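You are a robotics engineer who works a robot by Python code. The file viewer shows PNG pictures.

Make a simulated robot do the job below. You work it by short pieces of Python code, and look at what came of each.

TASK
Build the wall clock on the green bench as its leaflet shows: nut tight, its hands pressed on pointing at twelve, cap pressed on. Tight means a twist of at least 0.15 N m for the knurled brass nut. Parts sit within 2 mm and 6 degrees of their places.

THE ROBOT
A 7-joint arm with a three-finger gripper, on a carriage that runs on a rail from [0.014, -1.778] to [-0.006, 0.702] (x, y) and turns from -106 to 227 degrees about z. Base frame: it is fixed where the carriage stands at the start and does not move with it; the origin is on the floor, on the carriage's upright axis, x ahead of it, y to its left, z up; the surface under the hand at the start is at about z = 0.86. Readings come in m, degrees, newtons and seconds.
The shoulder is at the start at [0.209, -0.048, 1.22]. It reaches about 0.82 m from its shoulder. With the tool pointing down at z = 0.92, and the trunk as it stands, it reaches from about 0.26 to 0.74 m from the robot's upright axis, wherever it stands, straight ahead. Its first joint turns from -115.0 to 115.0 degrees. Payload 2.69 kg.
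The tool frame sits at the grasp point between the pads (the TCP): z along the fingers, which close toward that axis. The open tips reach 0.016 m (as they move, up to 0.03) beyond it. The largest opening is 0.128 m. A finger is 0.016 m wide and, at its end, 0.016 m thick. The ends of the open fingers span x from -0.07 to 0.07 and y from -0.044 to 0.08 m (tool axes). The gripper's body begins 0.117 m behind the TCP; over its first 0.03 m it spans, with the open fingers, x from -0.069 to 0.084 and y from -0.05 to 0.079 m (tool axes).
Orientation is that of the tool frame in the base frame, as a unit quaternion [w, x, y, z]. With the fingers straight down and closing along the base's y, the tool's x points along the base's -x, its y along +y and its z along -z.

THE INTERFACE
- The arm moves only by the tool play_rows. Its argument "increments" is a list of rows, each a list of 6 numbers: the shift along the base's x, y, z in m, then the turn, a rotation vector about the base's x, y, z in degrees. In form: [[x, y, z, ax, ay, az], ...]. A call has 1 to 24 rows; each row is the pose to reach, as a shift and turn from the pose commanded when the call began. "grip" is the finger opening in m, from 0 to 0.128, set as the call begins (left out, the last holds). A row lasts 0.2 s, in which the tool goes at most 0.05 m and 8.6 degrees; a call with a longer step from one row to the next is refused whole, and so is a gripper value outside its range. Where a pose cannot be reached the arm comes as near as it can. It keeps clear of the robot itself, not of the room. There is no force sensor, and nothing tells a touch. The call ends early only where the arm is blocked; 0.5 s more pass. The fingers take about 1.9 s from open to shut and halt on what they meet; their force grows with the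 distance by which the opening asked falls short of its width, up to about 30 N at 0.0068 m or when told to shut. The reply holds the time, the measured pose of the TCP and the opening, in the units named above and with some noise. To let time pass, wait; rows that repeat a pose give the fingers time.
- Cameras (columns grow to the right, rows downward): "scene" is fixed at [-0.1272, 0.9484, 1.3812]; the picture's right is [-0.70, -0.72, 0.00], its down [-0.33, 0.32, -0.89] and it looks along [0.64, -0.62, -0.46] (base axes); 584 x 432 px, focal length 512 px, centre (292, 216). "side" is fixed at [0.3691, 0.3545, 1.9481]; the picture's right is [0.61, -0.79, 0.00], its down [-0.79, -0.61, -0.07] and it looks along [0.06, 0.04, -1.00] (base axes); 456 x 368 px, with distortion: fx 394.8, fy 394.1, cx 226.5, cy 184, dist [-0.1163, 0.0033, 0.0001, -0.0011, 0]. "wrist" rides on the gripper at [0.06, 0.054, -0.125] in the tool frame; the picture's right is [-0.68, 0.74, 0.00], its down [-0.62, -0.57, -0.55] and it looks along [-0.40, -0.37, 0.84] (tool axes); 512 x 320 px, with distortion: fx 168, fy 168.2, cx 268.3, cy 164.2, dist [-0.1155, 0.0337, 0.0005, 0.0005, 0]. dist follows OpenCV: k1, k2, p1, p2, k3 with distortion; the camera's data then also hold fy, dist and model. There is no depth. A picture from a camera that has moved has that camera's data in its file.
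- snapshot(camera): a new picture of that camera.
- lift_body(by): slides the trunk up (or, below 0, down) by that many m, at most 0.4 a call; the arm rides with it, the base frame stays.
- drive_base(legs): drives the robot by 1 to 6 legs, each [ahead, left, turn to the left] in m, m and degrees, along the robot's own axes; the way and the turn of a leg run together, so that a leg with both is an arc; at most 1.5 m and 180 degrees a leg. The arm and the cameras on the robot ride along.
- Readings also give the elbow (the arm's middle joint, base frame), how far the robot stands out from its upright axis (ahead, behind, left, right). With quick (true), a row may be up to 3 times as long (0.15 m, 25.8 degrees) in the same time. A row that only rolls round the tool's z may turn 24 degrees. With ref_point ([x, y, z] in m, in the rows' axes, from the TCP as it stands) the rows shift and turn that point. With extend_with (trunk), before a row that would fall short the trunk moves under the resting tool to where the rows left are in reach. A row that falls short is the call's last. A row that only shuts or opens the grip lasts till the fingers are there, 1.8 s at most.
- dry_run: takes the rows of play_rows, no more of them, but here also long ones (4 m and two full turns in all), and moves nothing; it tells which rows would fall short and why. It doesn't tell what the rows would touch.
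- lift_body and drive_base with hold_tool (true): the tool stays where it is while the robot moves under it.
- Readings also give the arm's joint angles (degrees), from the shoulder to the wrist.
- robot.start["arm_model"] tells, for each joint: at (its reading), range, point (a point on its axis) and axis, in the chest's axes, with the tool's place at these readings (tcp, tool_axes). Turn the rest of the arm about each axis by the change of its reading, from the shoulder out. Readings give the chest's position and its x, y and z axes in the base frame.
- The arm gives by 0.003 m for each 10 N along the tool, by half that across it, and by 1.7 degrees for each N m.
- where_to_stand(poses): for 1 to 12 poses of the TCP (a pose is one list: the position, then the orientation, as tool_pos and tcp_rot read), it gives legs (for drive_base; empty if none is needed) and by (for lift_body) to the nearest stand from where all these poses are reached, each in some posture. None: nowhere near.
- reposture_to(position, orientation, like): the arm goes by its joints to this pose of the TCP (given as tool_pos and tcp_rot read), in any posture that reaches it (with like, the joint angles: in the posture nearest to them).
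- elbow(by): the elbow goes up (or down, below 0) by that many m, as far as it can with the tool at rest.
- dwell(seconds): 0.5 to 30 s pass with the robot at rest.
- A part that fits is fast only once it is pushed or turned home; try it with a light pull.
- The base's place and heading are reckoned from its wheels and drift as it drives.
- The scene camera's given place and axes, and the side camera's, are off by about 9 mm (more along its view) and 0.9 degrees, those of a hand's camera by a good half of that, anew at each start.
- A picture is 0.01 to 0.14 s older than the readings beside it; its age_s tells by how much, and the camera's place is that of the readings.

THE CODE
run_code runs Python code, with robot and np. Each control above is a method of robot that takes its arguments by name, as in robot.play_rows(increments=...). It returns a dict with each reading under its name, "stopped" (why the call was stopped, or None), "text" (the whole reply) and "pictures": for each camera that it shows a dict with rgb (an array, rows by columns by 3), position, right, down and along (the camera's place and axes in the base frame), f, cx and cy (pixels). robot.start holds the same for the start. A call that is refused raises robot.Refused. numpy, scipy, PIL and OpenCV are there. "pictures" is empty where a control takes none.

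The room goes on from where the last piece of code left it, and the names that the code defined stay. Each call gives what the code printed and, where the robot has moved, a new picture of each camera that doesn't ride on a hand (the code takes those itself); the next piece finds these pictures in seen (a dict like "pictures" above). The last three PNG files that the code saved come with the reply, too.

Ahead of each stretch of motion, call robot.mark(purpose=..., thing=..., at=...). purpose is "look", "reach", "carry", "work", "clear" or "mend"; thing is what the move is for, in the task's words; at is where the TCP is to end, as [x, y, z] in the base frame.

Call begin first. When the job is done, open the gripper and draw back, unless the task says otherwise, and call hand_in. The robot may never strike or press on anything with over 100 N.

Request:
begin()

```text
The code runs in /workdir/runs/start0.
time_s: 0.0
tool_pos: [0.4946, 0.0779, 1.2213]
tcp_rot: [-0.001, 0.002, 1.0, -0.001]
width: 0.1281
joint angles: [18.0, -41.7, 8.3, 94.8, -27.2, 91.7, -3.5]
elbow: [0.2768, -0.0219, 1.5196]
trunk travel left (down, up): [-0.857, 0.133]
robot x, y, heading: [-0.0014, -0.0024, -0.1]
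stands out: [0.575, 0.219, 0.913, 1.989]
chest position: [-0.0003, 0.0003, 1.2409]
chest axes: [[1.0, 0.0, 0.0], [0.0, 1.0, 0.0], [0.0, 0.0, 1.0]]
at 0 s; pictures: scene, side
```

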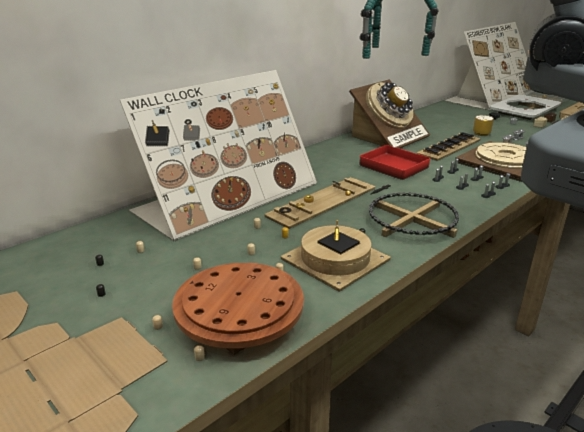

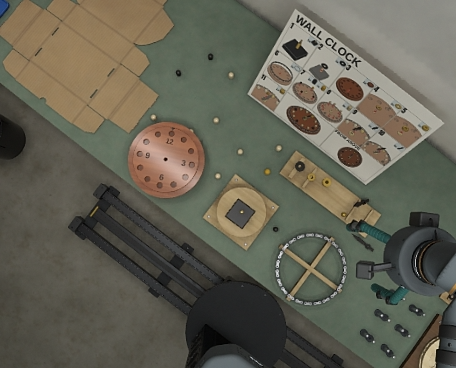

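```python
import cv2, json
from PIL import Image
print({k:v for k,v in robot.start.items() if k not in('pictures','text')})
print(robot.start['text'])
def save(name,img,s=1,box=None):
    if box is not None:
        x0,y0,x1,y1=box; img=img[y0:y1,x0:x1]
    if s!=1: img=cv2.resize(img,None,fx=s,fy=s,interpolation=cv2.INTER_CUBIC)
    Image.fromarray(img).save(name)
P0=robot.start['pictures']
for k,v in P0.items(): print(k,{a:b for a,b in v.items() if a!='rgb'})
save('a.png',P0['scene']['rgb'],5,(110,60,330,245))
save('b.png',P0['side']['rgb'],5,(240,0,456,195))
w=robot.snapshot(camera='wrist')
print(w['text'])
save('c.png',w['pictures']['wrist']['rgb'],2)
```

```text
{'stopped': None, 'time_s': 0.0, 'tool_pos': [0.4946, 0.0779, 1.2213], 'tcp_rot': [-0.001, 0.002, 1.0, -0.001], 'width': 0.1281, 'joint angles': [18.0, -41.7, 8.3, 94.8, -27.2, 91.7, -3.5], 'elbow': [0.2768, -0.0219, 1.5196], 'trunk travel left (down, up)': [-0.857, 0.133], 'robot x, y, heading': [-0.0014, -0.0024, -0.1], 'stands out': [0.575, 0.219, 0.913, 1.989], 'chest position': [-0.0003, 0.0003, 1.2409], 'chest axes': [[1.0, 0.0, 0.0], [0.0, 1.0, 0.0], [0.0, 0.0, 1.0]], 'arm_model': {'at': [17.95, -41.66, 8.33, 94.84, -27.23, 91.69, -3.48], 'range': [[-112.0, 112.0], [-135.0, 135.0], [-18.0, 155.0], [2.0, 147.0], [-164.0, 164.0], [-164.0, 164.0], [-172.0, 172.0]], 'point': [[0.06, 0.0, -0.1], [0.2094, -0.0484, -0.02], [0.2094, -0.0484, 0.0], [0.2793, -0.0177, 0.2791], [0.3531, 0.0147, 0.2963], [0.4944, 0.0768, 0.2602], [0.4944, 0.0768, 0.1902]], 'axis': [[0.0, 0.0, -1.0], [0.0, 0.0, -1.0], [-0.4021, 0.9156, 0.0], [-0.4021, 0.9156, 0.0], [0.8916, 0.3915, -0.2277], [0.0537, 0.8645, -0.4997], [0.0002, 0.0005, -1.0]], 'slides': [False, False, False, False, False, False, False], 'tcp': [0.4944, 0.0769, -0.0198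], 'tool_axes': [[-1.0, 0.0012, -0.0002], [0.0012, 1.0, 0.0005], [0.0002, 0.0005, -1.0]]}}
time_s: 0.0
tool_pos: [0.4946, 0.0779, 1.2213]
tcp_rot: [-0.001, 0.002, 1.0, -0.001]
width: 0.1281
joint angles: [18.0, -41.7, 8.3, 94.8, -27.2, 91.7, -3.5]
elbow: [0.2768, -0.0219, 1.5196]
trunk travel left (down, up): [-0.857, 0.133]
robot x, y, heading: [-0.0014, -0.0024, -0.1]
stands out: [0.575, 0.219, 0.913, 1.989]
chest position: [-0.0003, 0.0003, 1.2409]
chest axes: [[1.0, 0.0, 0.0], [0.0, 1.0, 0.0], [0.0, 0.0, 1.0]]
scene {'position': array([-0.1272,  0.9484,  1.3812]), 'right': array([-0.6971, -0.7169,  0.    ]), 'down': array([-0.3321,  0.3229, -0.8863]), 'along': array([ 0.6354, -0.6179, -0.4632]), 'f': 512.2, 'cx': 292.0, 'cy': 216.0, 'age_s': 0.093}
wrist {'position': array([0.4364, 0.1305, 1.3451]), 'right': array([0.6778, 0.7353, 0.0014]), 'down': array([ 0.6148, -0.5678,  0.5474]), 'along': array([ 0.4033, -0.3701, -0.8369]), 'f': 168.0, 'cx': 268.3, 'cy': 164.2, 'fy': 168.2, 'dist': array([-0.1155,  0.0337,  0.0005,  0.0005,  0.    ]), 'model': 'radial', 'age_s': 0.083}
side {'position': array([0.3691, 0.3545, 1.9481]), 'right': array([ 0.6138, -0.7895,  0.    ]), 'down': array([-0.7875, -0.6123, -0.0701]), 'along': array([ 0.0553,  0.043 , -0.9975]), 'f': 394.8, 'cx': 226.5, 'cy': 184.0, 'fy': 394.1, 'dist': array([-1.163e-01,  3.300e-03,  1.000e-04, -1.100e-03,  0.000e+00]), 'model': 'radial', 'age_s': 0.092}
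taken
at 0 s; pictures: a.png, b.png, c.png
```

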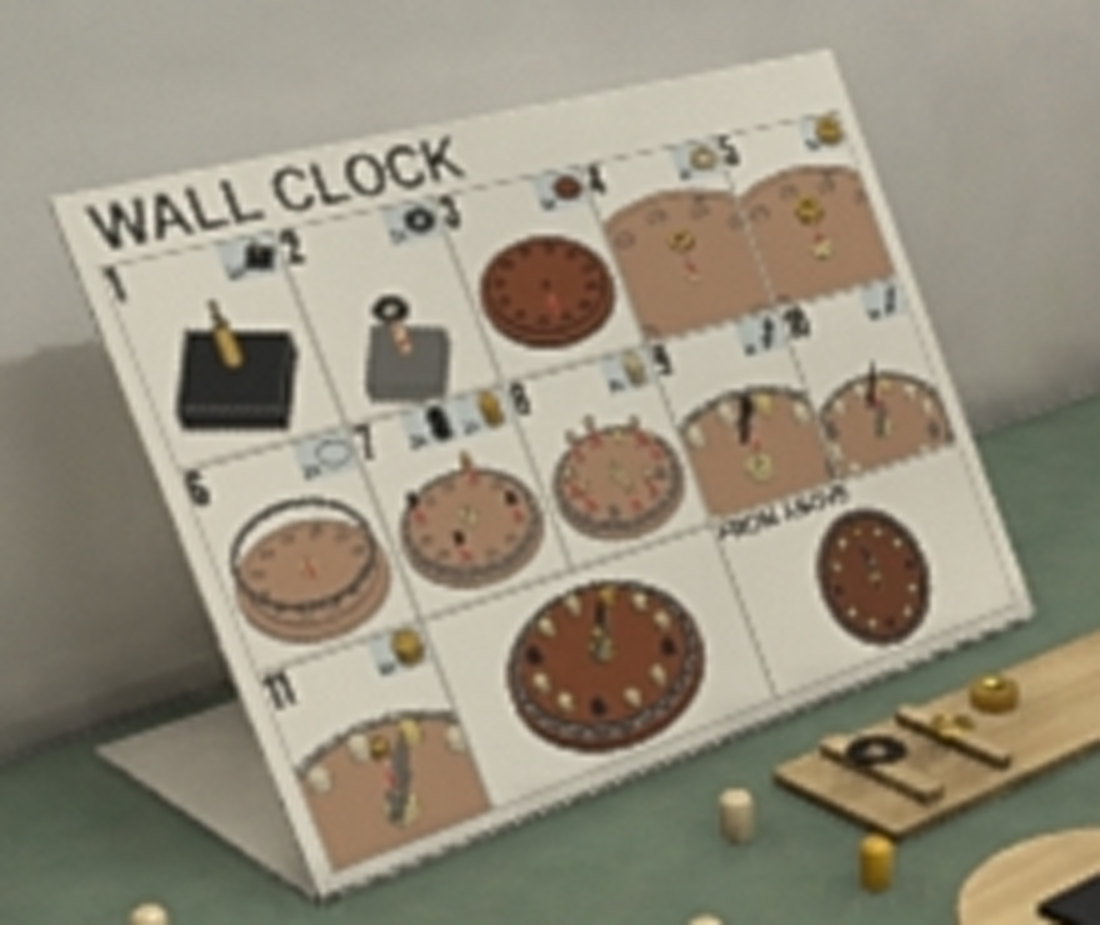

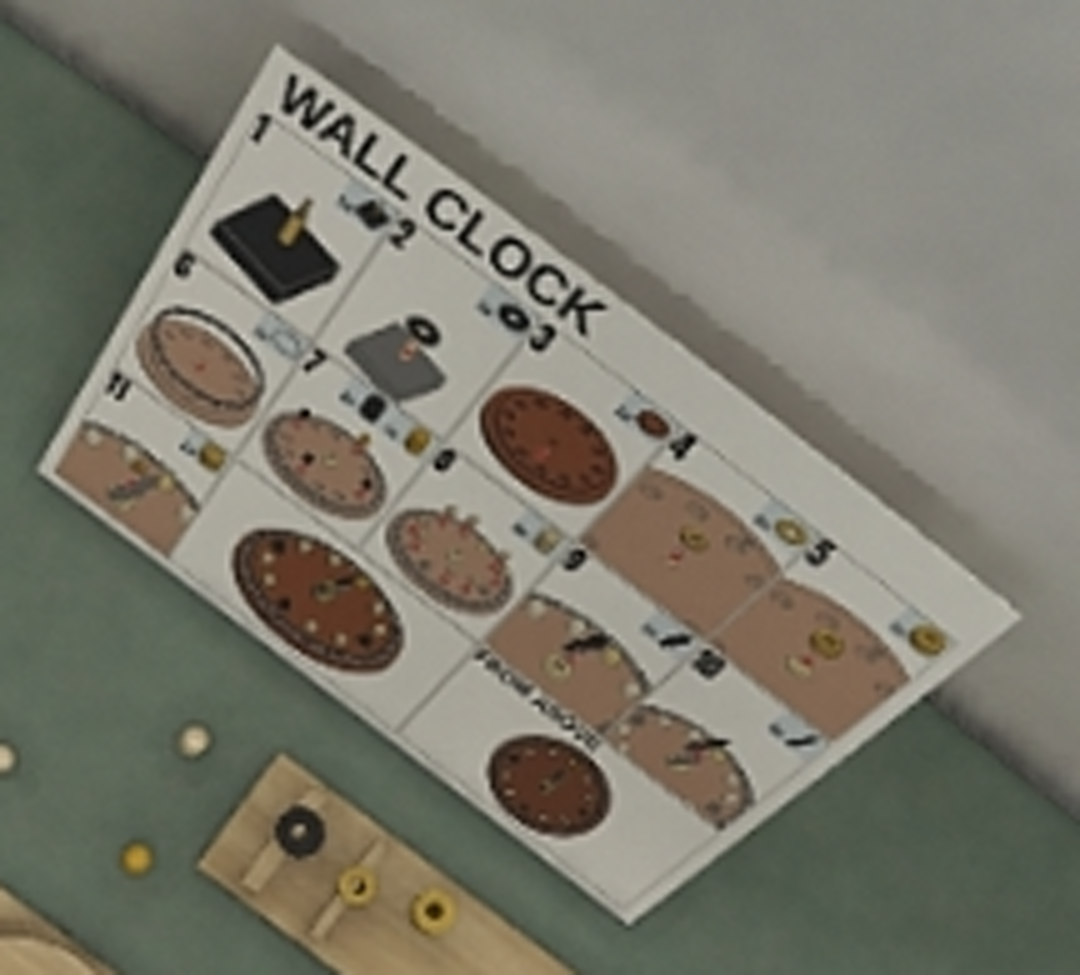

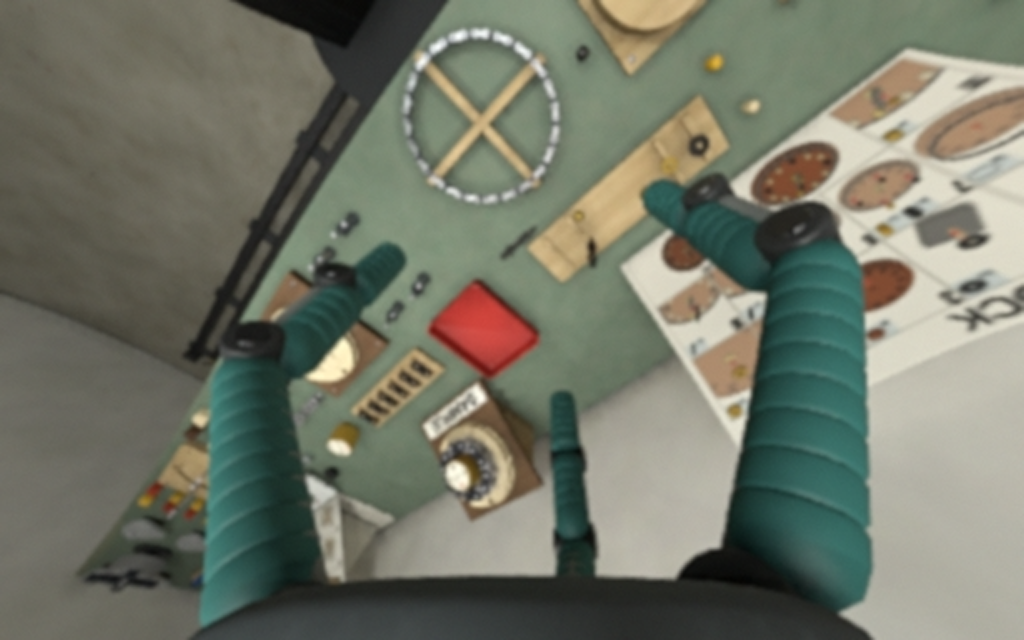

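```python
def avg(cam,n=8):
    ims=[];
    for i in range(n):
        p=robot.snapshot(camera=cam)['pictures'][cam]; ims.append(p['rgb'].astype(np.float32))
    p=dict(p); p['rgb']=np.clip(np.mean(ims,0)+.5,0,255).astype(np.uint8); p['std']=np.std(ims,0).mean()
    return p
S0=avg('scene',12); D0=avg('side',12); W0=avg('wrist',12)
print(S0['std'],D0['std'],W0['std'])
save('a.png',S0['rgb'],5,(80,190,330,380))
save('b.png',S0['rgb'],6,(250,150,480,300))
save('c.png',D0['rgb'],5,(115,40,400,320))
```

```text
0.73157364 0.71671385 4.4241714
at 0 s; pictures: a.png, b.png, c.png
```

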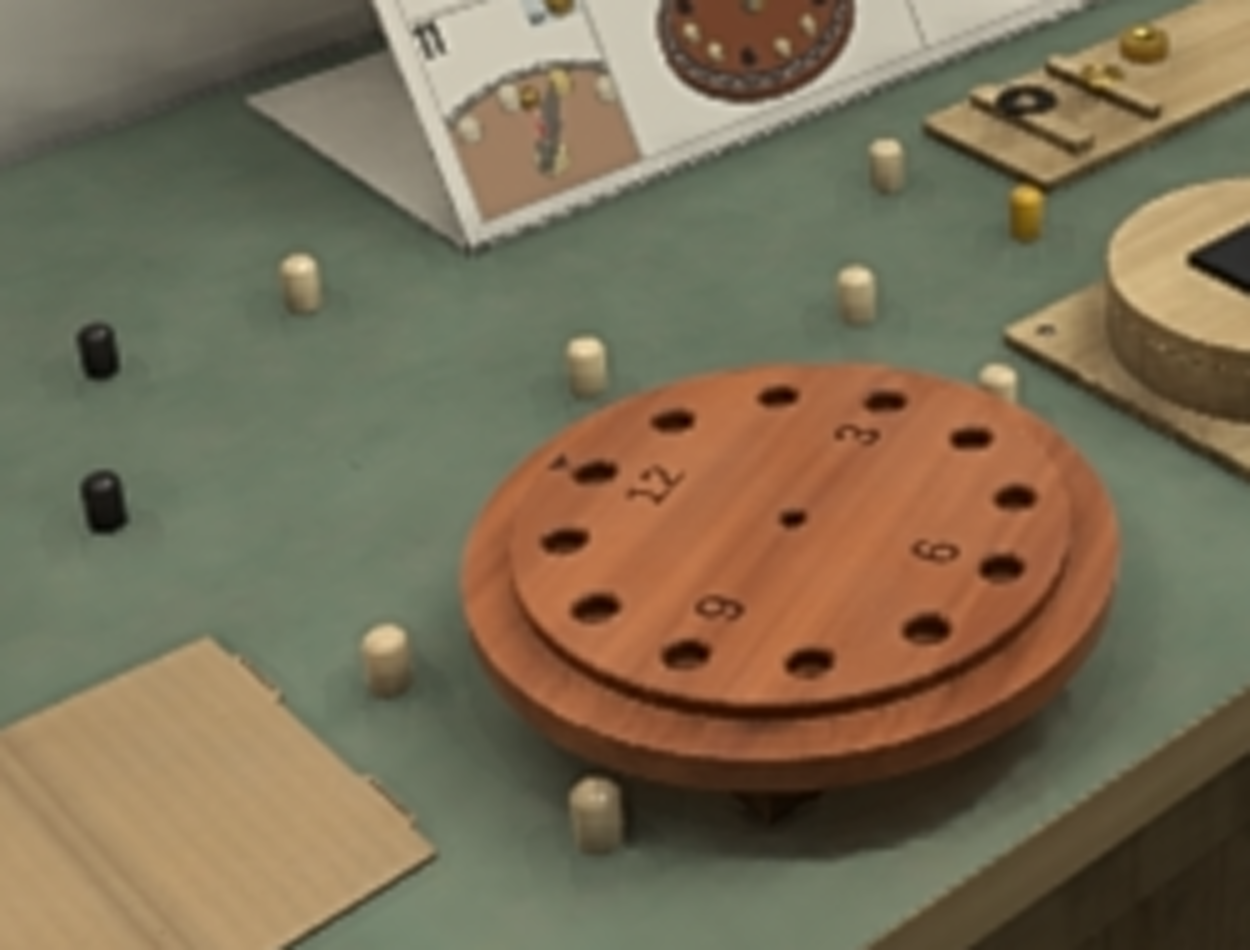

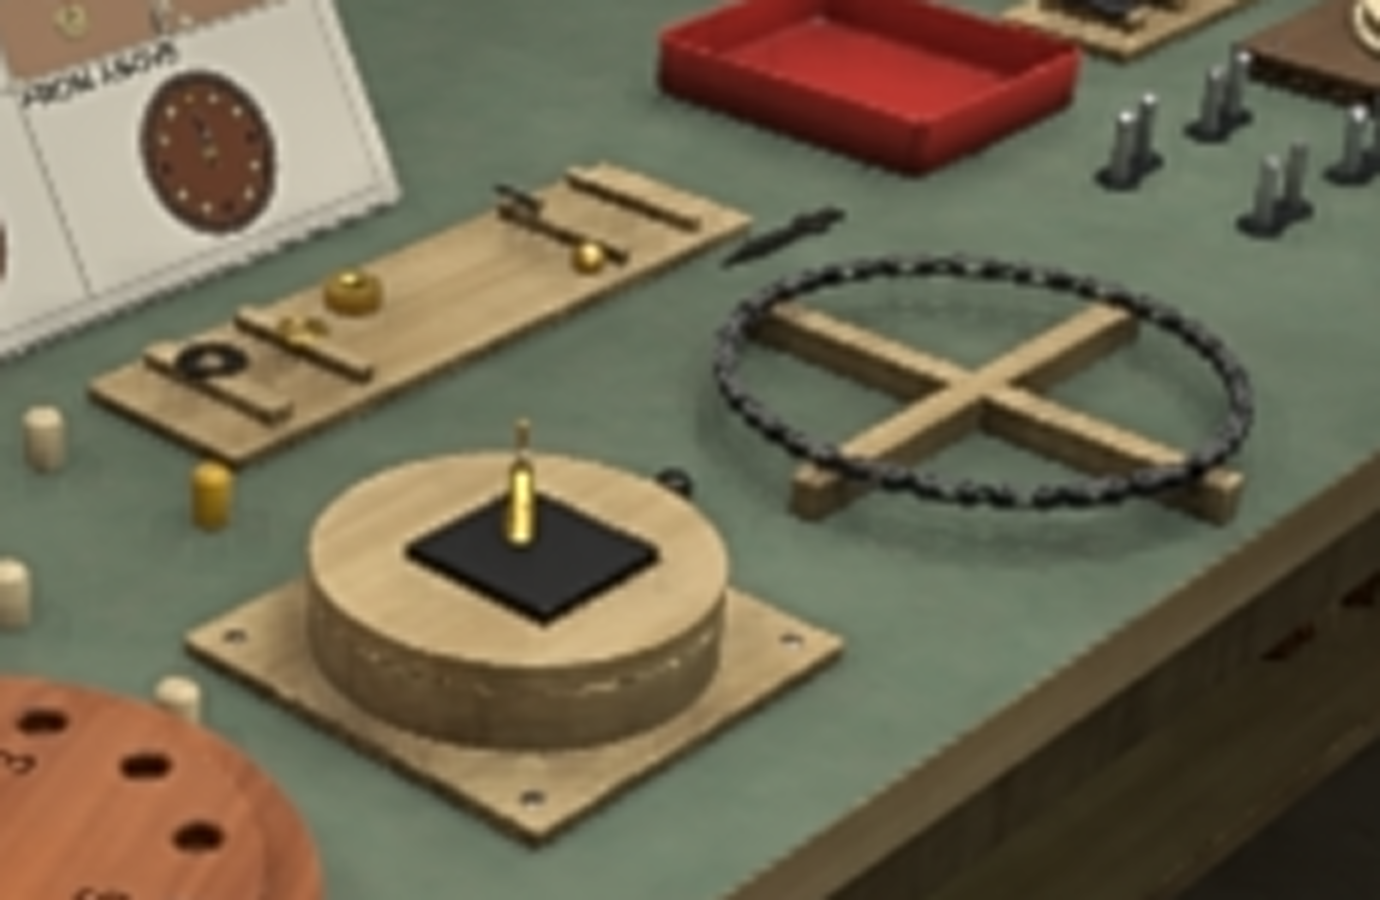

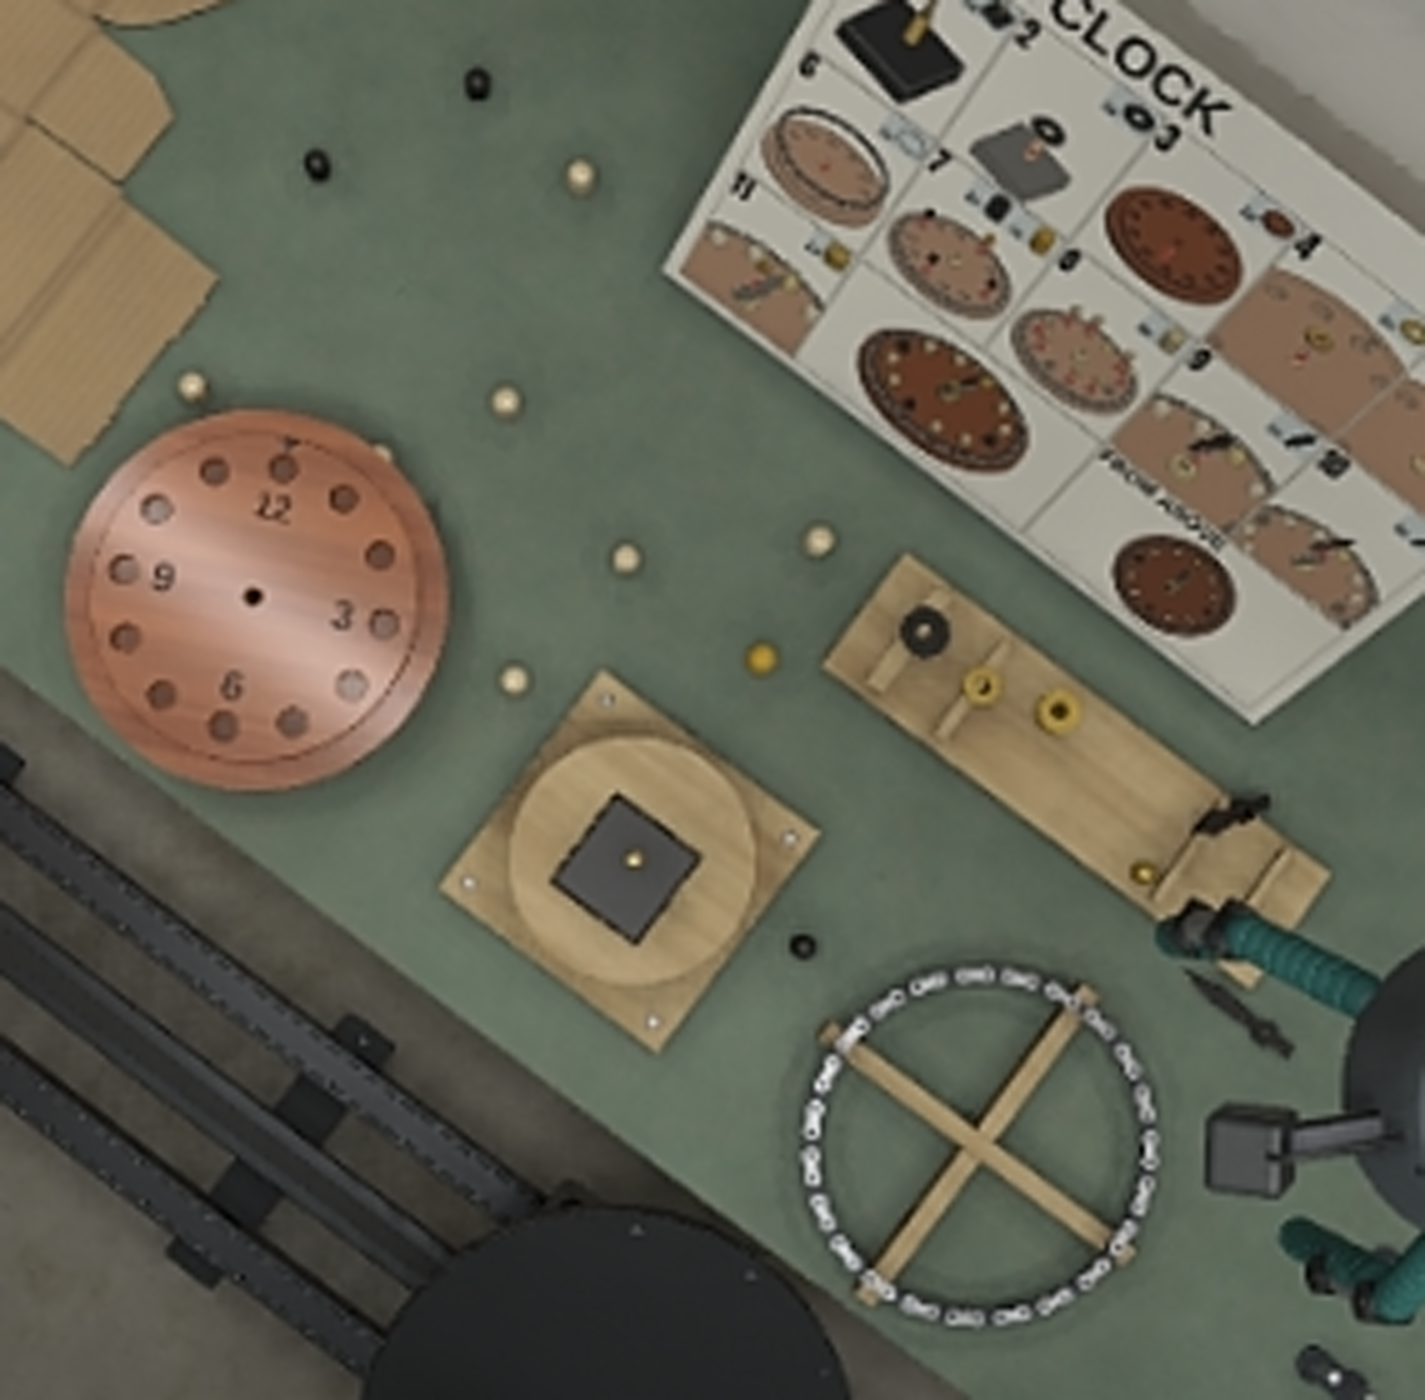

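```python
from scipy.spatial.transform import Rotation as Rot
from scipy.optimize import least_squares
np.set_printoptions(precision=4,suppress=True,linewidth=160)
def camR(c): return np.array([c['right'],c['down'],c['along']],float)
def proj(c,X):
    X=np.atleast_2d(np.asarray(X,float)); q=(X-c['position'])@camR(c).T
    x=q[:,0]/q[:,2]; y=q[:,1]/q[:,2]
    d=c.get('dist',None)
    if d is not None:
        k1,k2,p1,p2,k3=d; r2=x*x+y*y; g=1+k1*r2+k2*r2*r2+k3*r2**3
        x,y=x*g+2*p1*x*y+p2*(r2+2*x*x), y*g+p1*(r2+2*y*y)+2*p2*x*y
    return np.stack([c['cx']+c['f']*x,c['cy']+c.get('fy',c['f'])*y],1)
def ray(c,uv):
    uv=np.atleast_2d(np.asarray(uv,float))
    xd=(uv[:,0]-c['cx'])/c['f']; yd=(uv[:,1]-c['cy'])/c.get('fy',c['f'])
    x,y=xd.copy(),yd.copy(); d=c.get('dist',None)
    if d is not None:
        k1,k2,p1,p2,k3=d
        for i in range(40):
            r2=x*x+y*y; g=1+k1*r2+k2*r2*r2+k3*r2**3
            x,y=(xd-(2*p1*x*y+p2*(r2+2*x*x)))/g,(yd-(p1*(r2+2*y*y)+2*p2*x*y))/g
    v=np.stack([x,y,np.ones_like(x)],1)@camR(c)
    return v/np.linalg.norm(v,axis=1,keepdims=True)
def onz(c,uv,z):
    v=ray(c,uv); t=(z-c['position'][2])/v[:,2]; r=c['position']+v*t[:,None]
    return r[0] if np.ndim(uv)==1 else r
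def tri(obs):
    A=np.zeros((3,3));b=np.zeros(3)
    for c,uv in obs:
        v=ray(c,uv)[0];M=np.eye(3)-np.outer(v,v);A+=M;b+=M@c['position']
    X=np.linalg.solve(A,b)
    return X,[ (proj(c,X)[0]-uv).round(1) for c,uv in obs]
def up(u,v,s,x0,y0): return np.array([(u+.5)/s-.5+x0,(v+.5)/s-.5+y0])
A_=lambda u,v:up(u,v,5,80,190); B_=lambda u,v:up(u,v,6,250,150); C_=lambda u,v:up(u,v,5,115,40)
pts={'dialc':(A_(792,518),C_(253,597)),'h12':(A_(595,472),C_(283,468)),'h3':(A_(885,401),C_(384,623)),'h6':(A_(1002,568),C_(223,726)),'h9':(A_(686,654),C_(123,570)),
'blk1':(A_(98,350),C_(477,84)),'blk2':(A_(104,502),C_(317,165)),'w1':(A_(301,283),C_(580,176)),'w2':(A_(587,366),C_(506,402)),'w3':(A_(856,294),C_(625,559)),'w4':(A_(886,165),C_(818,541)),
'w5':(A_(387,660),C_(192,387)),'gold':(A_(1026,212),C_(762,659)),'rub':(B_(211,361),C_(925,632)),'bw':(B_(300,328),C_(982,686)),'nut':(B_(353,285),C_(1059,711)),'cap':(B_(588,256),C_(1143,873)),
'shaft':(B_(522,424),C_(634,859)),'pl1':(B_(186,638),C_(603,670)),'pl2':(B_(537,835),C_(440,886)),'pl3':(B_(843,643),C_(657,1052)),'cross':(B_(980,380),C_(980,1143)),
'mv1':(B_(405,550),C_(618,792)),'mv2':(B_(543,612),C_(551,880)),'mv3':(B_(660,550),C_(635,945)),'mintip':(B_(722,266),C_(1187,970)),'mintail':(B_(845,212),C_(1290,1053)),'tr1':(B_(90,388),C_(906,553)),'tr2':(B_(232,458),C_(823,663)),
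'card':(A_(436,853),C_(68,465)),'leaf':(A_(470,248),C_(664,270))}
for k,(a,b) in pts.items():
    X,e=tri([(S0,a),(D0,b)]); print(k,X,e)
```

```text
dialc [0.38   0.5672 0.921 ] [array([0.7, 0.1]), array([-0.1, -0.4])]
h12 [0.4425 0.5965 0.9209] [array([-0.2, -0. ]), array([0. , 0.2])]
h3 [0.4112 0.5041 0.919 ] [array([0.4, 0. ]), array([-0. , -0.2])]
h6 [0.3176 0.5378 0.9207] [array([1.3, 0.1]), array([-0.1, -0.7])]
h9 [0.3489 0.63   0.9231] [array([0.6, 0.1]), array([-0.1, -0.3])]
blk1 [0.6811 0.654  0.8831] [array([-2.1, -0.5]), array([0.4, 1.3])]
blk2 [0.5894 0.6955 0.8841] [array([-2. , -0.4]), array([0.4, 1.2])]
w1 [0.6744 0.5762 0.8815] [array([-1.8, -0.4]), array([0.3, 1.2])]
w2 [0.5487 0.5309 0.8814] [array([-0.8, -0.1]), array([0.1, 0.6])]
w3 [0.5208 0.427  0.8795] [array([-0.1, -0. ]), array([0. , 0.1])]
w4 [0.594  0.3495 0.8774] [array([-0.2, -0. ]), array([0. , 0.2])]
w5 [0.449  0.6718 0.8866] [array([-1. , -0.2]), array([0.1, 0.6])]
gold [0.5238 0.3348 0.8775] [array([0.2, 0. ]), array([-0. , -0.1])]
rub [0.5896 0.2732 0.8818] [array([ 0., -0.]), array([0., 0.])]
bw [0.5857 0.231  0.8818] [array([0.3, 0. ]), array([-0. , -0.2])]
nut [0.6008 0.1884 0.88  ] [array([-0., -0.]), array([0., 0.])]
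cap [0.5599 0.0979 0.8764] [array([0.4, 0. ]), array([ 0. , -0.3])]
shaft [0.3945 0.3267 0.9506] [array([1.3, 0.1]), array([-0. , -0.9])]
pl1 [0.4661 0.4    0.8754] [array([0.4, 0. ]), array([-0. , -0.2])]
pl2 [0.3205 0.3989 0.8755] [array([1.7, 0.1]), array([-0., -1.])]
pl3 [0.3226 0.2513 0.8732] [array([2.1, 0. ]), array([ 0. , -1.4])]
cross [0.3893 0.082  0.8795] [array([ 1.1, -0. ]), array([ 0. , -0.8])]
mv1 [0.4174 0.3531 0.9083] [array([0.8, 0. ]), array([-0. , -0.5])]
mv2 [0.3603 0.3534 0.9115] [array([1.6, 0.1]), array([-0., -1.])]
mv3 [0.3608 0.298  0.9095] [array([1.8, 0. ]), array([-0. , -1.2])]
mintip [0.5353 0.0427 0.8624] [array([0.7, 0. ]), array([-0. , -0.6])]
mintail [ 0.5329 -0.0329  0.863 ] [array([0.1, 0. ]), array([ 0., -0.])]
tr1 [0.6195 0.3065 0.872 ] [array([-0.5, -0.1]), array([0.1, 0.4])]
tr2 [0.5433 0.3068 0.8731] [array([0.1, 0. ]), array([-0. , -0.1])]
card [0.3739 0.7016 0.8804] [array([-0.4, -0.1]), array([0. , 0.2])]
leaf [0.6631 0.5084 0.8737] [array([-1.1, -0.2]), array([0.2, 0.8])]
at 0 s; pictures: none, as the robot has not moved
```

```python
save('a.png',S0['rgb'],9,(345,0,455,70))
save('b.png',W0['rgb'],3)
save('c.png',D0['rgb'],8,(270,140,456,320))
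ps=[robot.snapshot(camera='wrist') for i in range(6)]
for p in ps: print(p['pictures']['wrist']['position'],p['pictures']['wrist']['along'],[k for k in p.keys()])
print([m for m in dir(robot) if not m.startswith('_')])
```

```text
[0.4364 0.1305 1.3451] [ 0.4033 -0.3701 -0.8369] ['stopped', 'text', 'taken', 'pictures']
[0.4364 0.1305 1.3451] [ 0.4033 -0.3701 -0.8369] ['stopped', 'text', 'taken', 'pictures']
[0.4364 0.1305 1.3451] [ 0.4033 -0.3701 -0.8369] ['stopped', 'text', 'taken', 'pictures']
[0.4364 0.1305 1.3451] [ 0.4033 -0.3701 -0.8369] ['stopped', 'text', 'taken', 'pictures']
[0.4364 0.1305 1.3451] [ 0.4033 -0.3701 -0.8369] ['stopped', 'text', 'taken', 'pictures']
[0.4364 0.1305 1.3451] [ 0.4033 -0.3701 -0.8369] ['stopped', 'text', 'taken', 'pictures']
['Refused', 'start']
at 0 s; pictures: a.png, b.png, c.png
```

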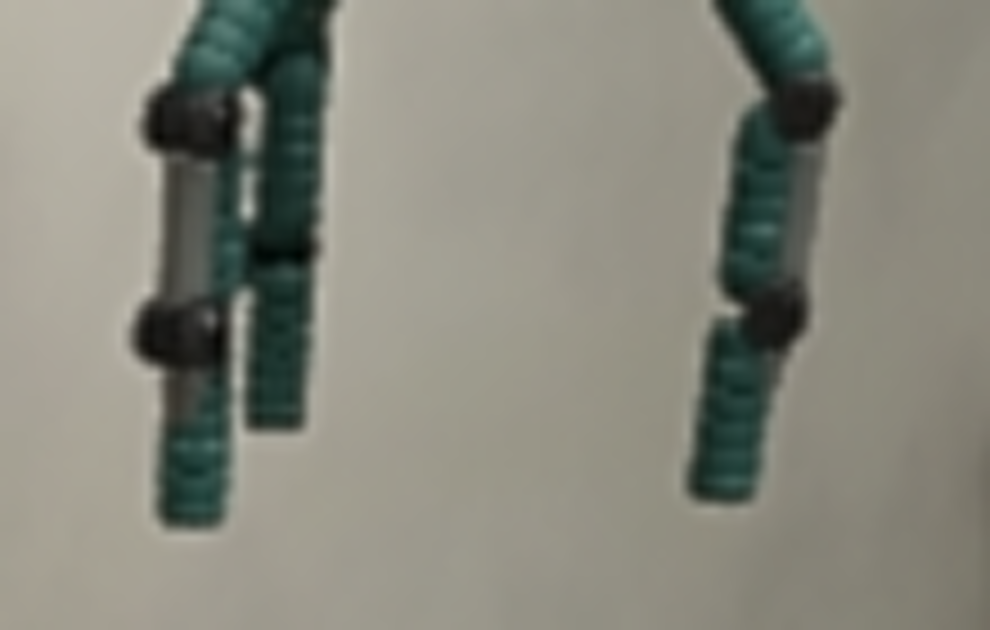

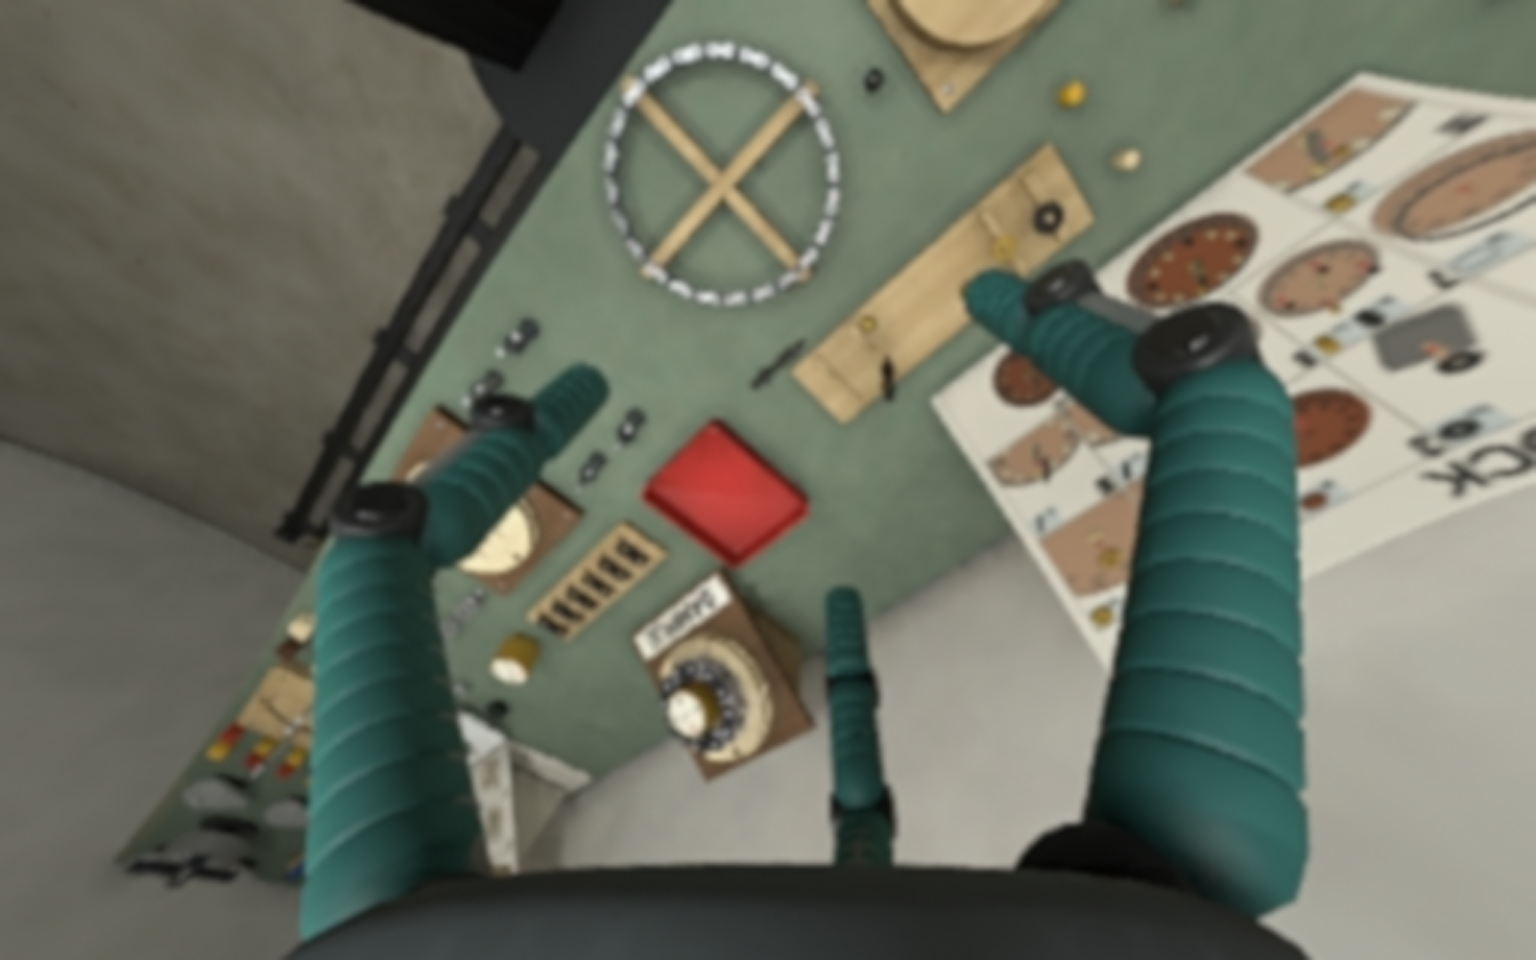

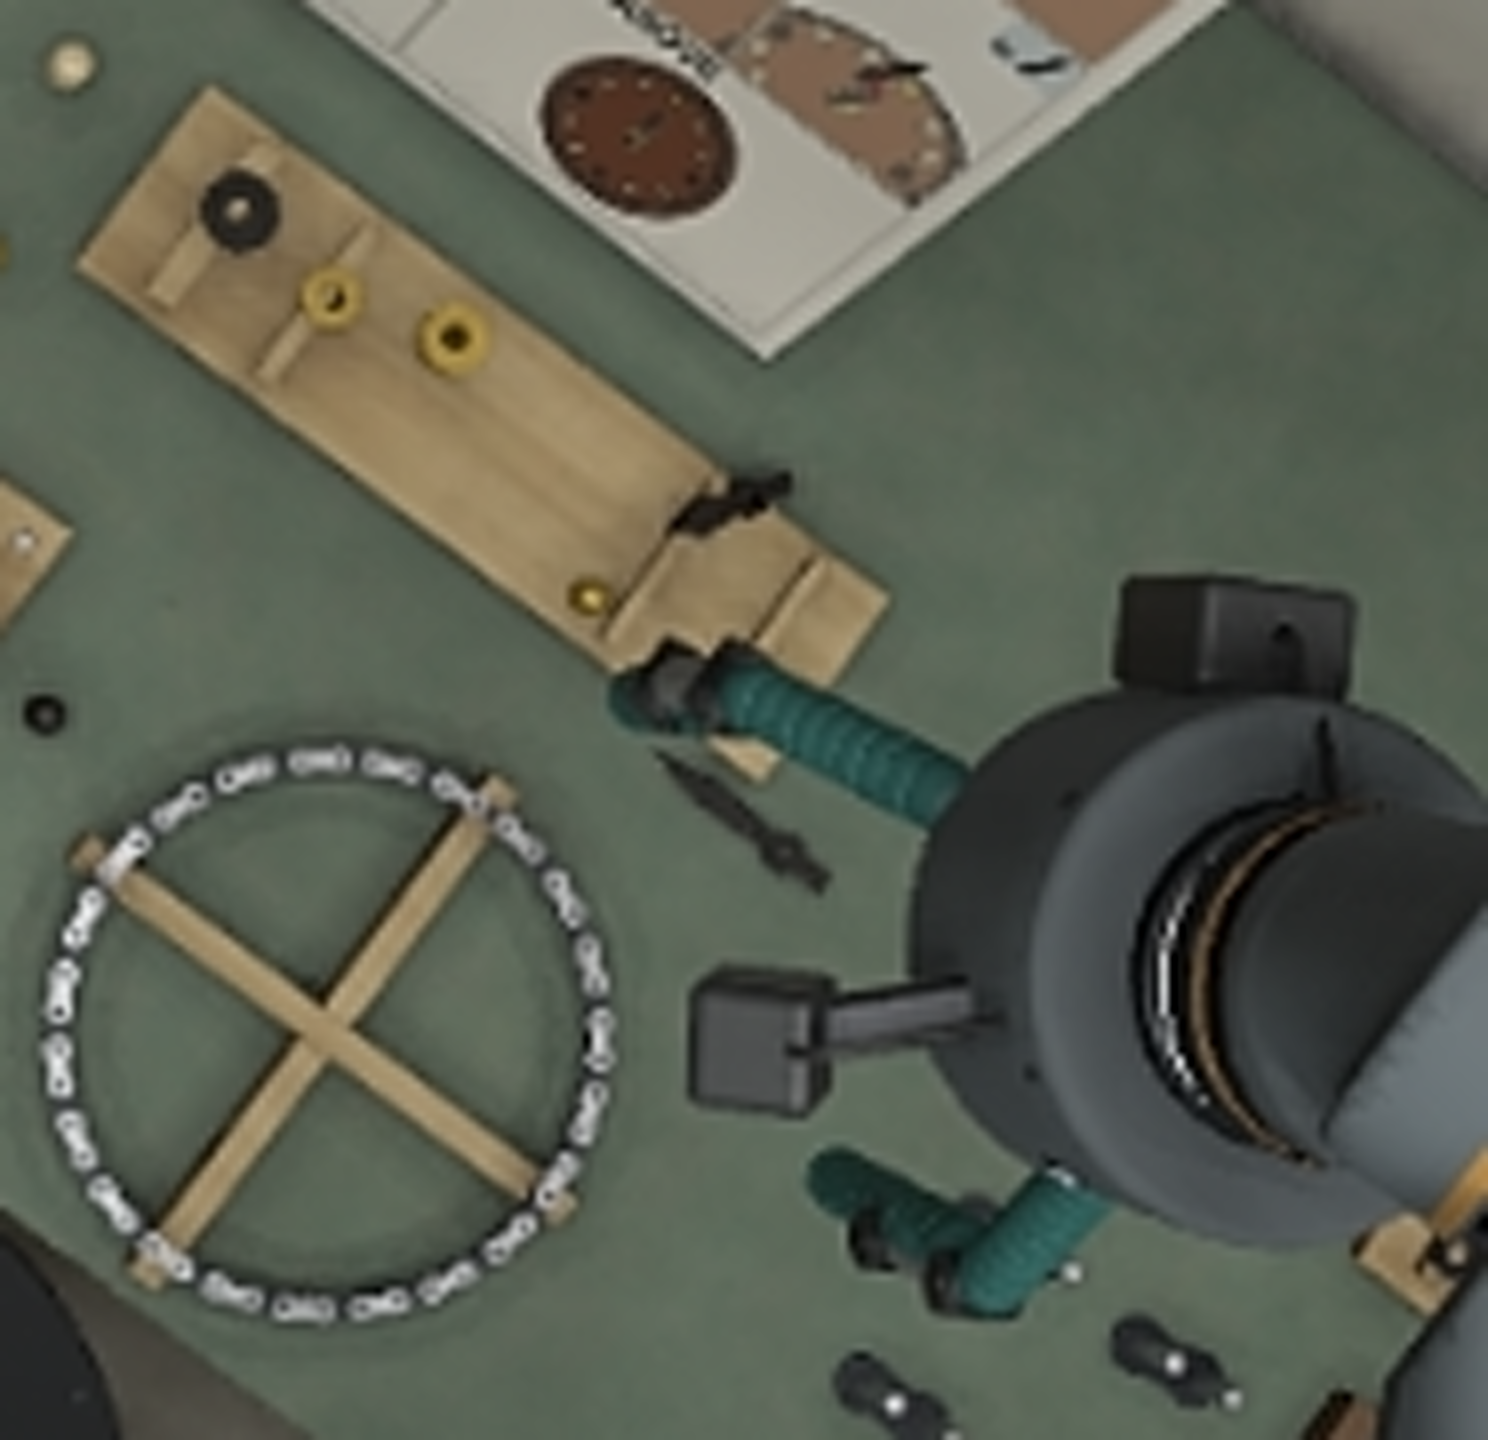

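```python
R0=np.diag([-1.,1,-1])
def Rz(d): return Rot.from_euler('z',d,degrees=True).as_matrix()
def Rv(v): return Rot.from_rotvec(np.asarray(v,float),degrees=True).as_matrix()
def DN(yaw): return Rz(yaw)@R0
def q2R(q): return Rot.from_quat([q[1],q[2],q[3],q[0]]).as_matrix()
def R2q(R): q=Rot.from_matrix(R).as_quat(); return [q[3],q[0],q[1],q[2]]
def rv(R): return Rot.from_matrix(R).as_rotvec(degrees=True)
ST={'p':np.array([0.4944,0.0772,1.2211]),'R':R0.copy(),'last':robot.start,'grip':0.128}
LOG=[]; VIEWS={}
def mkrows(wps,v=0.16,w=30,rad=0.03,p0=None,Ra=None,nmin=2,hold=0):
    p0=ST['p'] if p0 is None else p0; Ra=ST['R'] if Ra is None else Ra
    P=[np.array(p0,float)];Rs=[Ra]
    for p,R in wps:
        P.append(np.array(p,float)); Rs.append(Rs[-1] if R is None else R)
    T=[max(np.linalg.norm(P[i+1]-P[i])/v,np.linalg.norm(rv(Rs[i+1]@Rs[i].T))/w,1e-4) for i in range(len(P)-1)]
    cum=np.r_[0,np.cumsum(T)]
    def at(t):
        t=min(max(t,0),cum[-1]); i=min(np.searchsorted(cum,t,side='right')-1,len(T)-1); a=(t-cum[i])/T[i]
        return P[i]+a*(P[i+1]-P[i]), Rv(a*rv(Rs[i+1]@Rs[i].T))@Rs[i]
    # box-filter in time: eases the ends and rounds the corners
    ts=min(0.6,max(0.3,2*rad/v)) if len(wps)>1 else 0.5
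    n=max(nmin,int(np.ceil((cum[-1]+ts)/0.2))); tot=cum[-1]+ts
    rows=[]
    for k in range(1,n+1):
        t=tot*k/n; S=[at(t-ts*j/10) for j in range(11)]
        p=np.mean([s[0] for s in S],0); R=Rot.from_matrix([s[1] for s in S]).mean().as_matrix()
        rows.append((p,R))
    rows[-1]=(P[-1],Rs[-1])
    rows+= [rows[-1]]*hold
    return rows
def incs(rows): return [[float(x) for x in np.r_[p-ST['p'],rv(R@ST['R'].T)]] for p,R in rows]
def note(r,show=True):
    ST['last']=r
    p=np.array(r['tool_pos']);R=q2R(r['tcp_rot'])
    LOG.append((r['time_s'],ST['p'].copy(),ST['R'].copy(),p,R,r['width']))
    if show: print('t',r['time_s'],'cmd',ST['p'],'meas-cmd mm',((p-ST['p'])*1e3).round(1),'deg',rv(R@ST['R'].T).round(2),'w',r['width'],'q',r['joint angles'],'chest',r['chest position'][2],'STOP' if r['stopped'] else '',r['stopped'] or '')
def play(rows,grip=None,show=True,**kw):
    r=None
    while rows:
        n=len(rows) if len(rows)<=24 else int(np.ceil(len(rows)/np.ceil(len(rows)/24)))
        part,rows=rows[:n],rows[n:]
        a=dict(increments=incs(part),**kw)
        if grip is not None: a['grip']=float(grip); ST['grip']=grip; grip=None
        r=robot.play_rows(**a)
        ST['p'],ST['R']=part[-1][0].copy(),part[-1][1].copy()
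        note(r,show)
        if r['stopped'] or 'short' in r['text']:
            print(r['text']); raise RuntimeError('stopped')
    return r
def go(wps,grip=None,show=True,**kw): return play(mkrows(wps,**kw),grip,show)
def dry(wps):
    rows=[];R=ST['R']
    for p,Rn in wps:
        R=R if Rn is None else Rn; rows.append((np.array(p,float),R))
    r=robot.dry_run(increments=incs(rows)); return r['text']
def shut(g): return play([(ST['p'],ST['R'])],grip=g)
def look(name,n=10,fixed=False):
    p=avg('wrist',n); p['cmd']=(ST['p'].copy(),ST['R'].copy()); r=ST['last']; p['meas']=(np.array(r['tool_pos']),q2R(r['tcp_rot'])); p['width']=r['width']; p['base']=r['robot x, y, heading']
    if fixed: p['scene']=avg('scene',3); p['side']=avg('side',3)
    VIEWS[name]=p; return p
W0['cmd']=(ST['p'].copy(),ST['R'].copy()); W0['meas']=(np.array(robot.start['tool_pos']),q2R(robot.start['tcp_rot'])); W0['width']=.128; W0['scene']=S0; W0['side']=D0; VIEWS['v0']=W0
print(dry([([0.54,0.2,1.09],DN(30)),([0.585,0.27,0.97],DN(60)),([0.585,0.27,0.895],None),([0.585,0.27,1.0],None),([0.39,0.325,1.0],None),([0.39,0.325,0.93],None)]))
def SIDE(phi,tilt=0):
    z=np.array([np.cos(np.radians(phi)),np.sin(np.radians(phi)),0]); y=np.array([0,0,1.]); x=np.cross(y,z)
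    return Rv(x*tilt)@np.stack([x,y,z],1)
for ph in (25,35,45,50):
    a=SIDE(ph);b=SIDE(ph-25)
    poses=[list(np.array([0.38,0.567,0.895])-a[:,2]*d)+R2q(a) for d in (0.097,0.16)]+[list(np.array([0.394,0.327,z])-b[:,2]*d)+R2q(b) for d,z in ((0.097,0.97),(0.097,0.91),(0.16,0.91))]
    print(ph,robot.where_to_stand(poses=[[float(x) for x in p] for p in poses])['text'])
```

```text
every row is in reach
25 legs: [[-0.0006, 0.069, 0.0]]
by: -0.3
35 legs: []
by: -0.3
45 legs: [[-0.0006, 0.069, 0.0], [0.0, 0.0, 15.0]]
by: 0.0
50 legs: [[0.0, 0.0, 15.0]]
by: 0.0
at 0 s; pictures: scene, side
```

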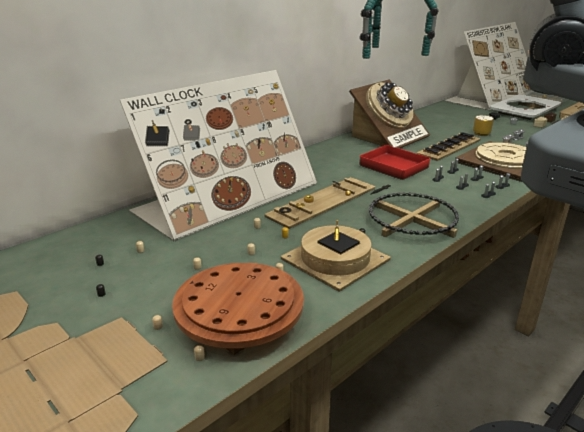

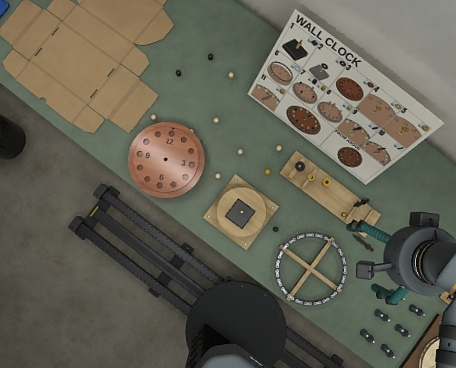

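```python
robot.mark(purpose='reach',thing='rubber washer',at=[0.585,0.27,0.895])
go([([0.555,0.215,1.05],DN(38))],grip=0.046)
v=look('v1',fixed=True); save('a.png',v['rgb'],3)
go([([0.585,0.268,0.95],DN(60))])
v=look('v2',fixed=True); save('b.png',v['rgb'],3)
save('c.png',v['scene']['rgb'],6,(220,90,390,250))
for k,v in VIEWS.items():
    p,R=v['cmd']; print(k,R.T@(v['position']-p),(camR(v)@R).round(4).tolist()); p,R=v['meas']; print('  ',R.T@(v['position']-p))
```

```text
t 2.5 cmd [0.555 0.215 1.05 ] meas-cmd mm [-0.5 -0.6 -0.5] deg [-0.07 -0.15 -0.19] w 0.0459 q [8.6, -43.8, 38.8, 88.4, -16.9, 61.7, -19.1] chest 1.2409  
t 4.4 cmd [0.585 0.268 0.95 ] meas-cmd mm [0.4 0.7 0.6] deg [ 0.16 -0.04  0.16] w 0.0459 q [2.0, -38.6, 58.4, 74.0, -14.8, 55.6, -38.4] chest 1.2409  
v0 [ 0.058   0.0533 -0.124 ] [[-0.6778, 0.7353, -0.0014], [-0.6148, -0.5678, -0.5474], [-0.4033, -0.3701, 0.8369]]
   [ 0.0587  0.0521 -0.1238]
v1 [ 0.0604  0.0543 -0.1243] [[-0.6781, 0.735, 0.0011], [-0.6137, -0.5654, -0.5512], [-0.4045, -0.3744, 0.8345]]
   [ 0.0596  0.0539 -0.125 ]
v2 [ 0.06    0.0529 -0.1237] [[-0.6741, 0.7387, -0.0023], [-0.6166, -0.5644, -0.5488], [-0.4067, -0.3685, 0.8359]]
   [ 0.0603  0.0531 -0.1232]
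at 4 s; pictures: scene, side, a.png, b.png, c.png
```

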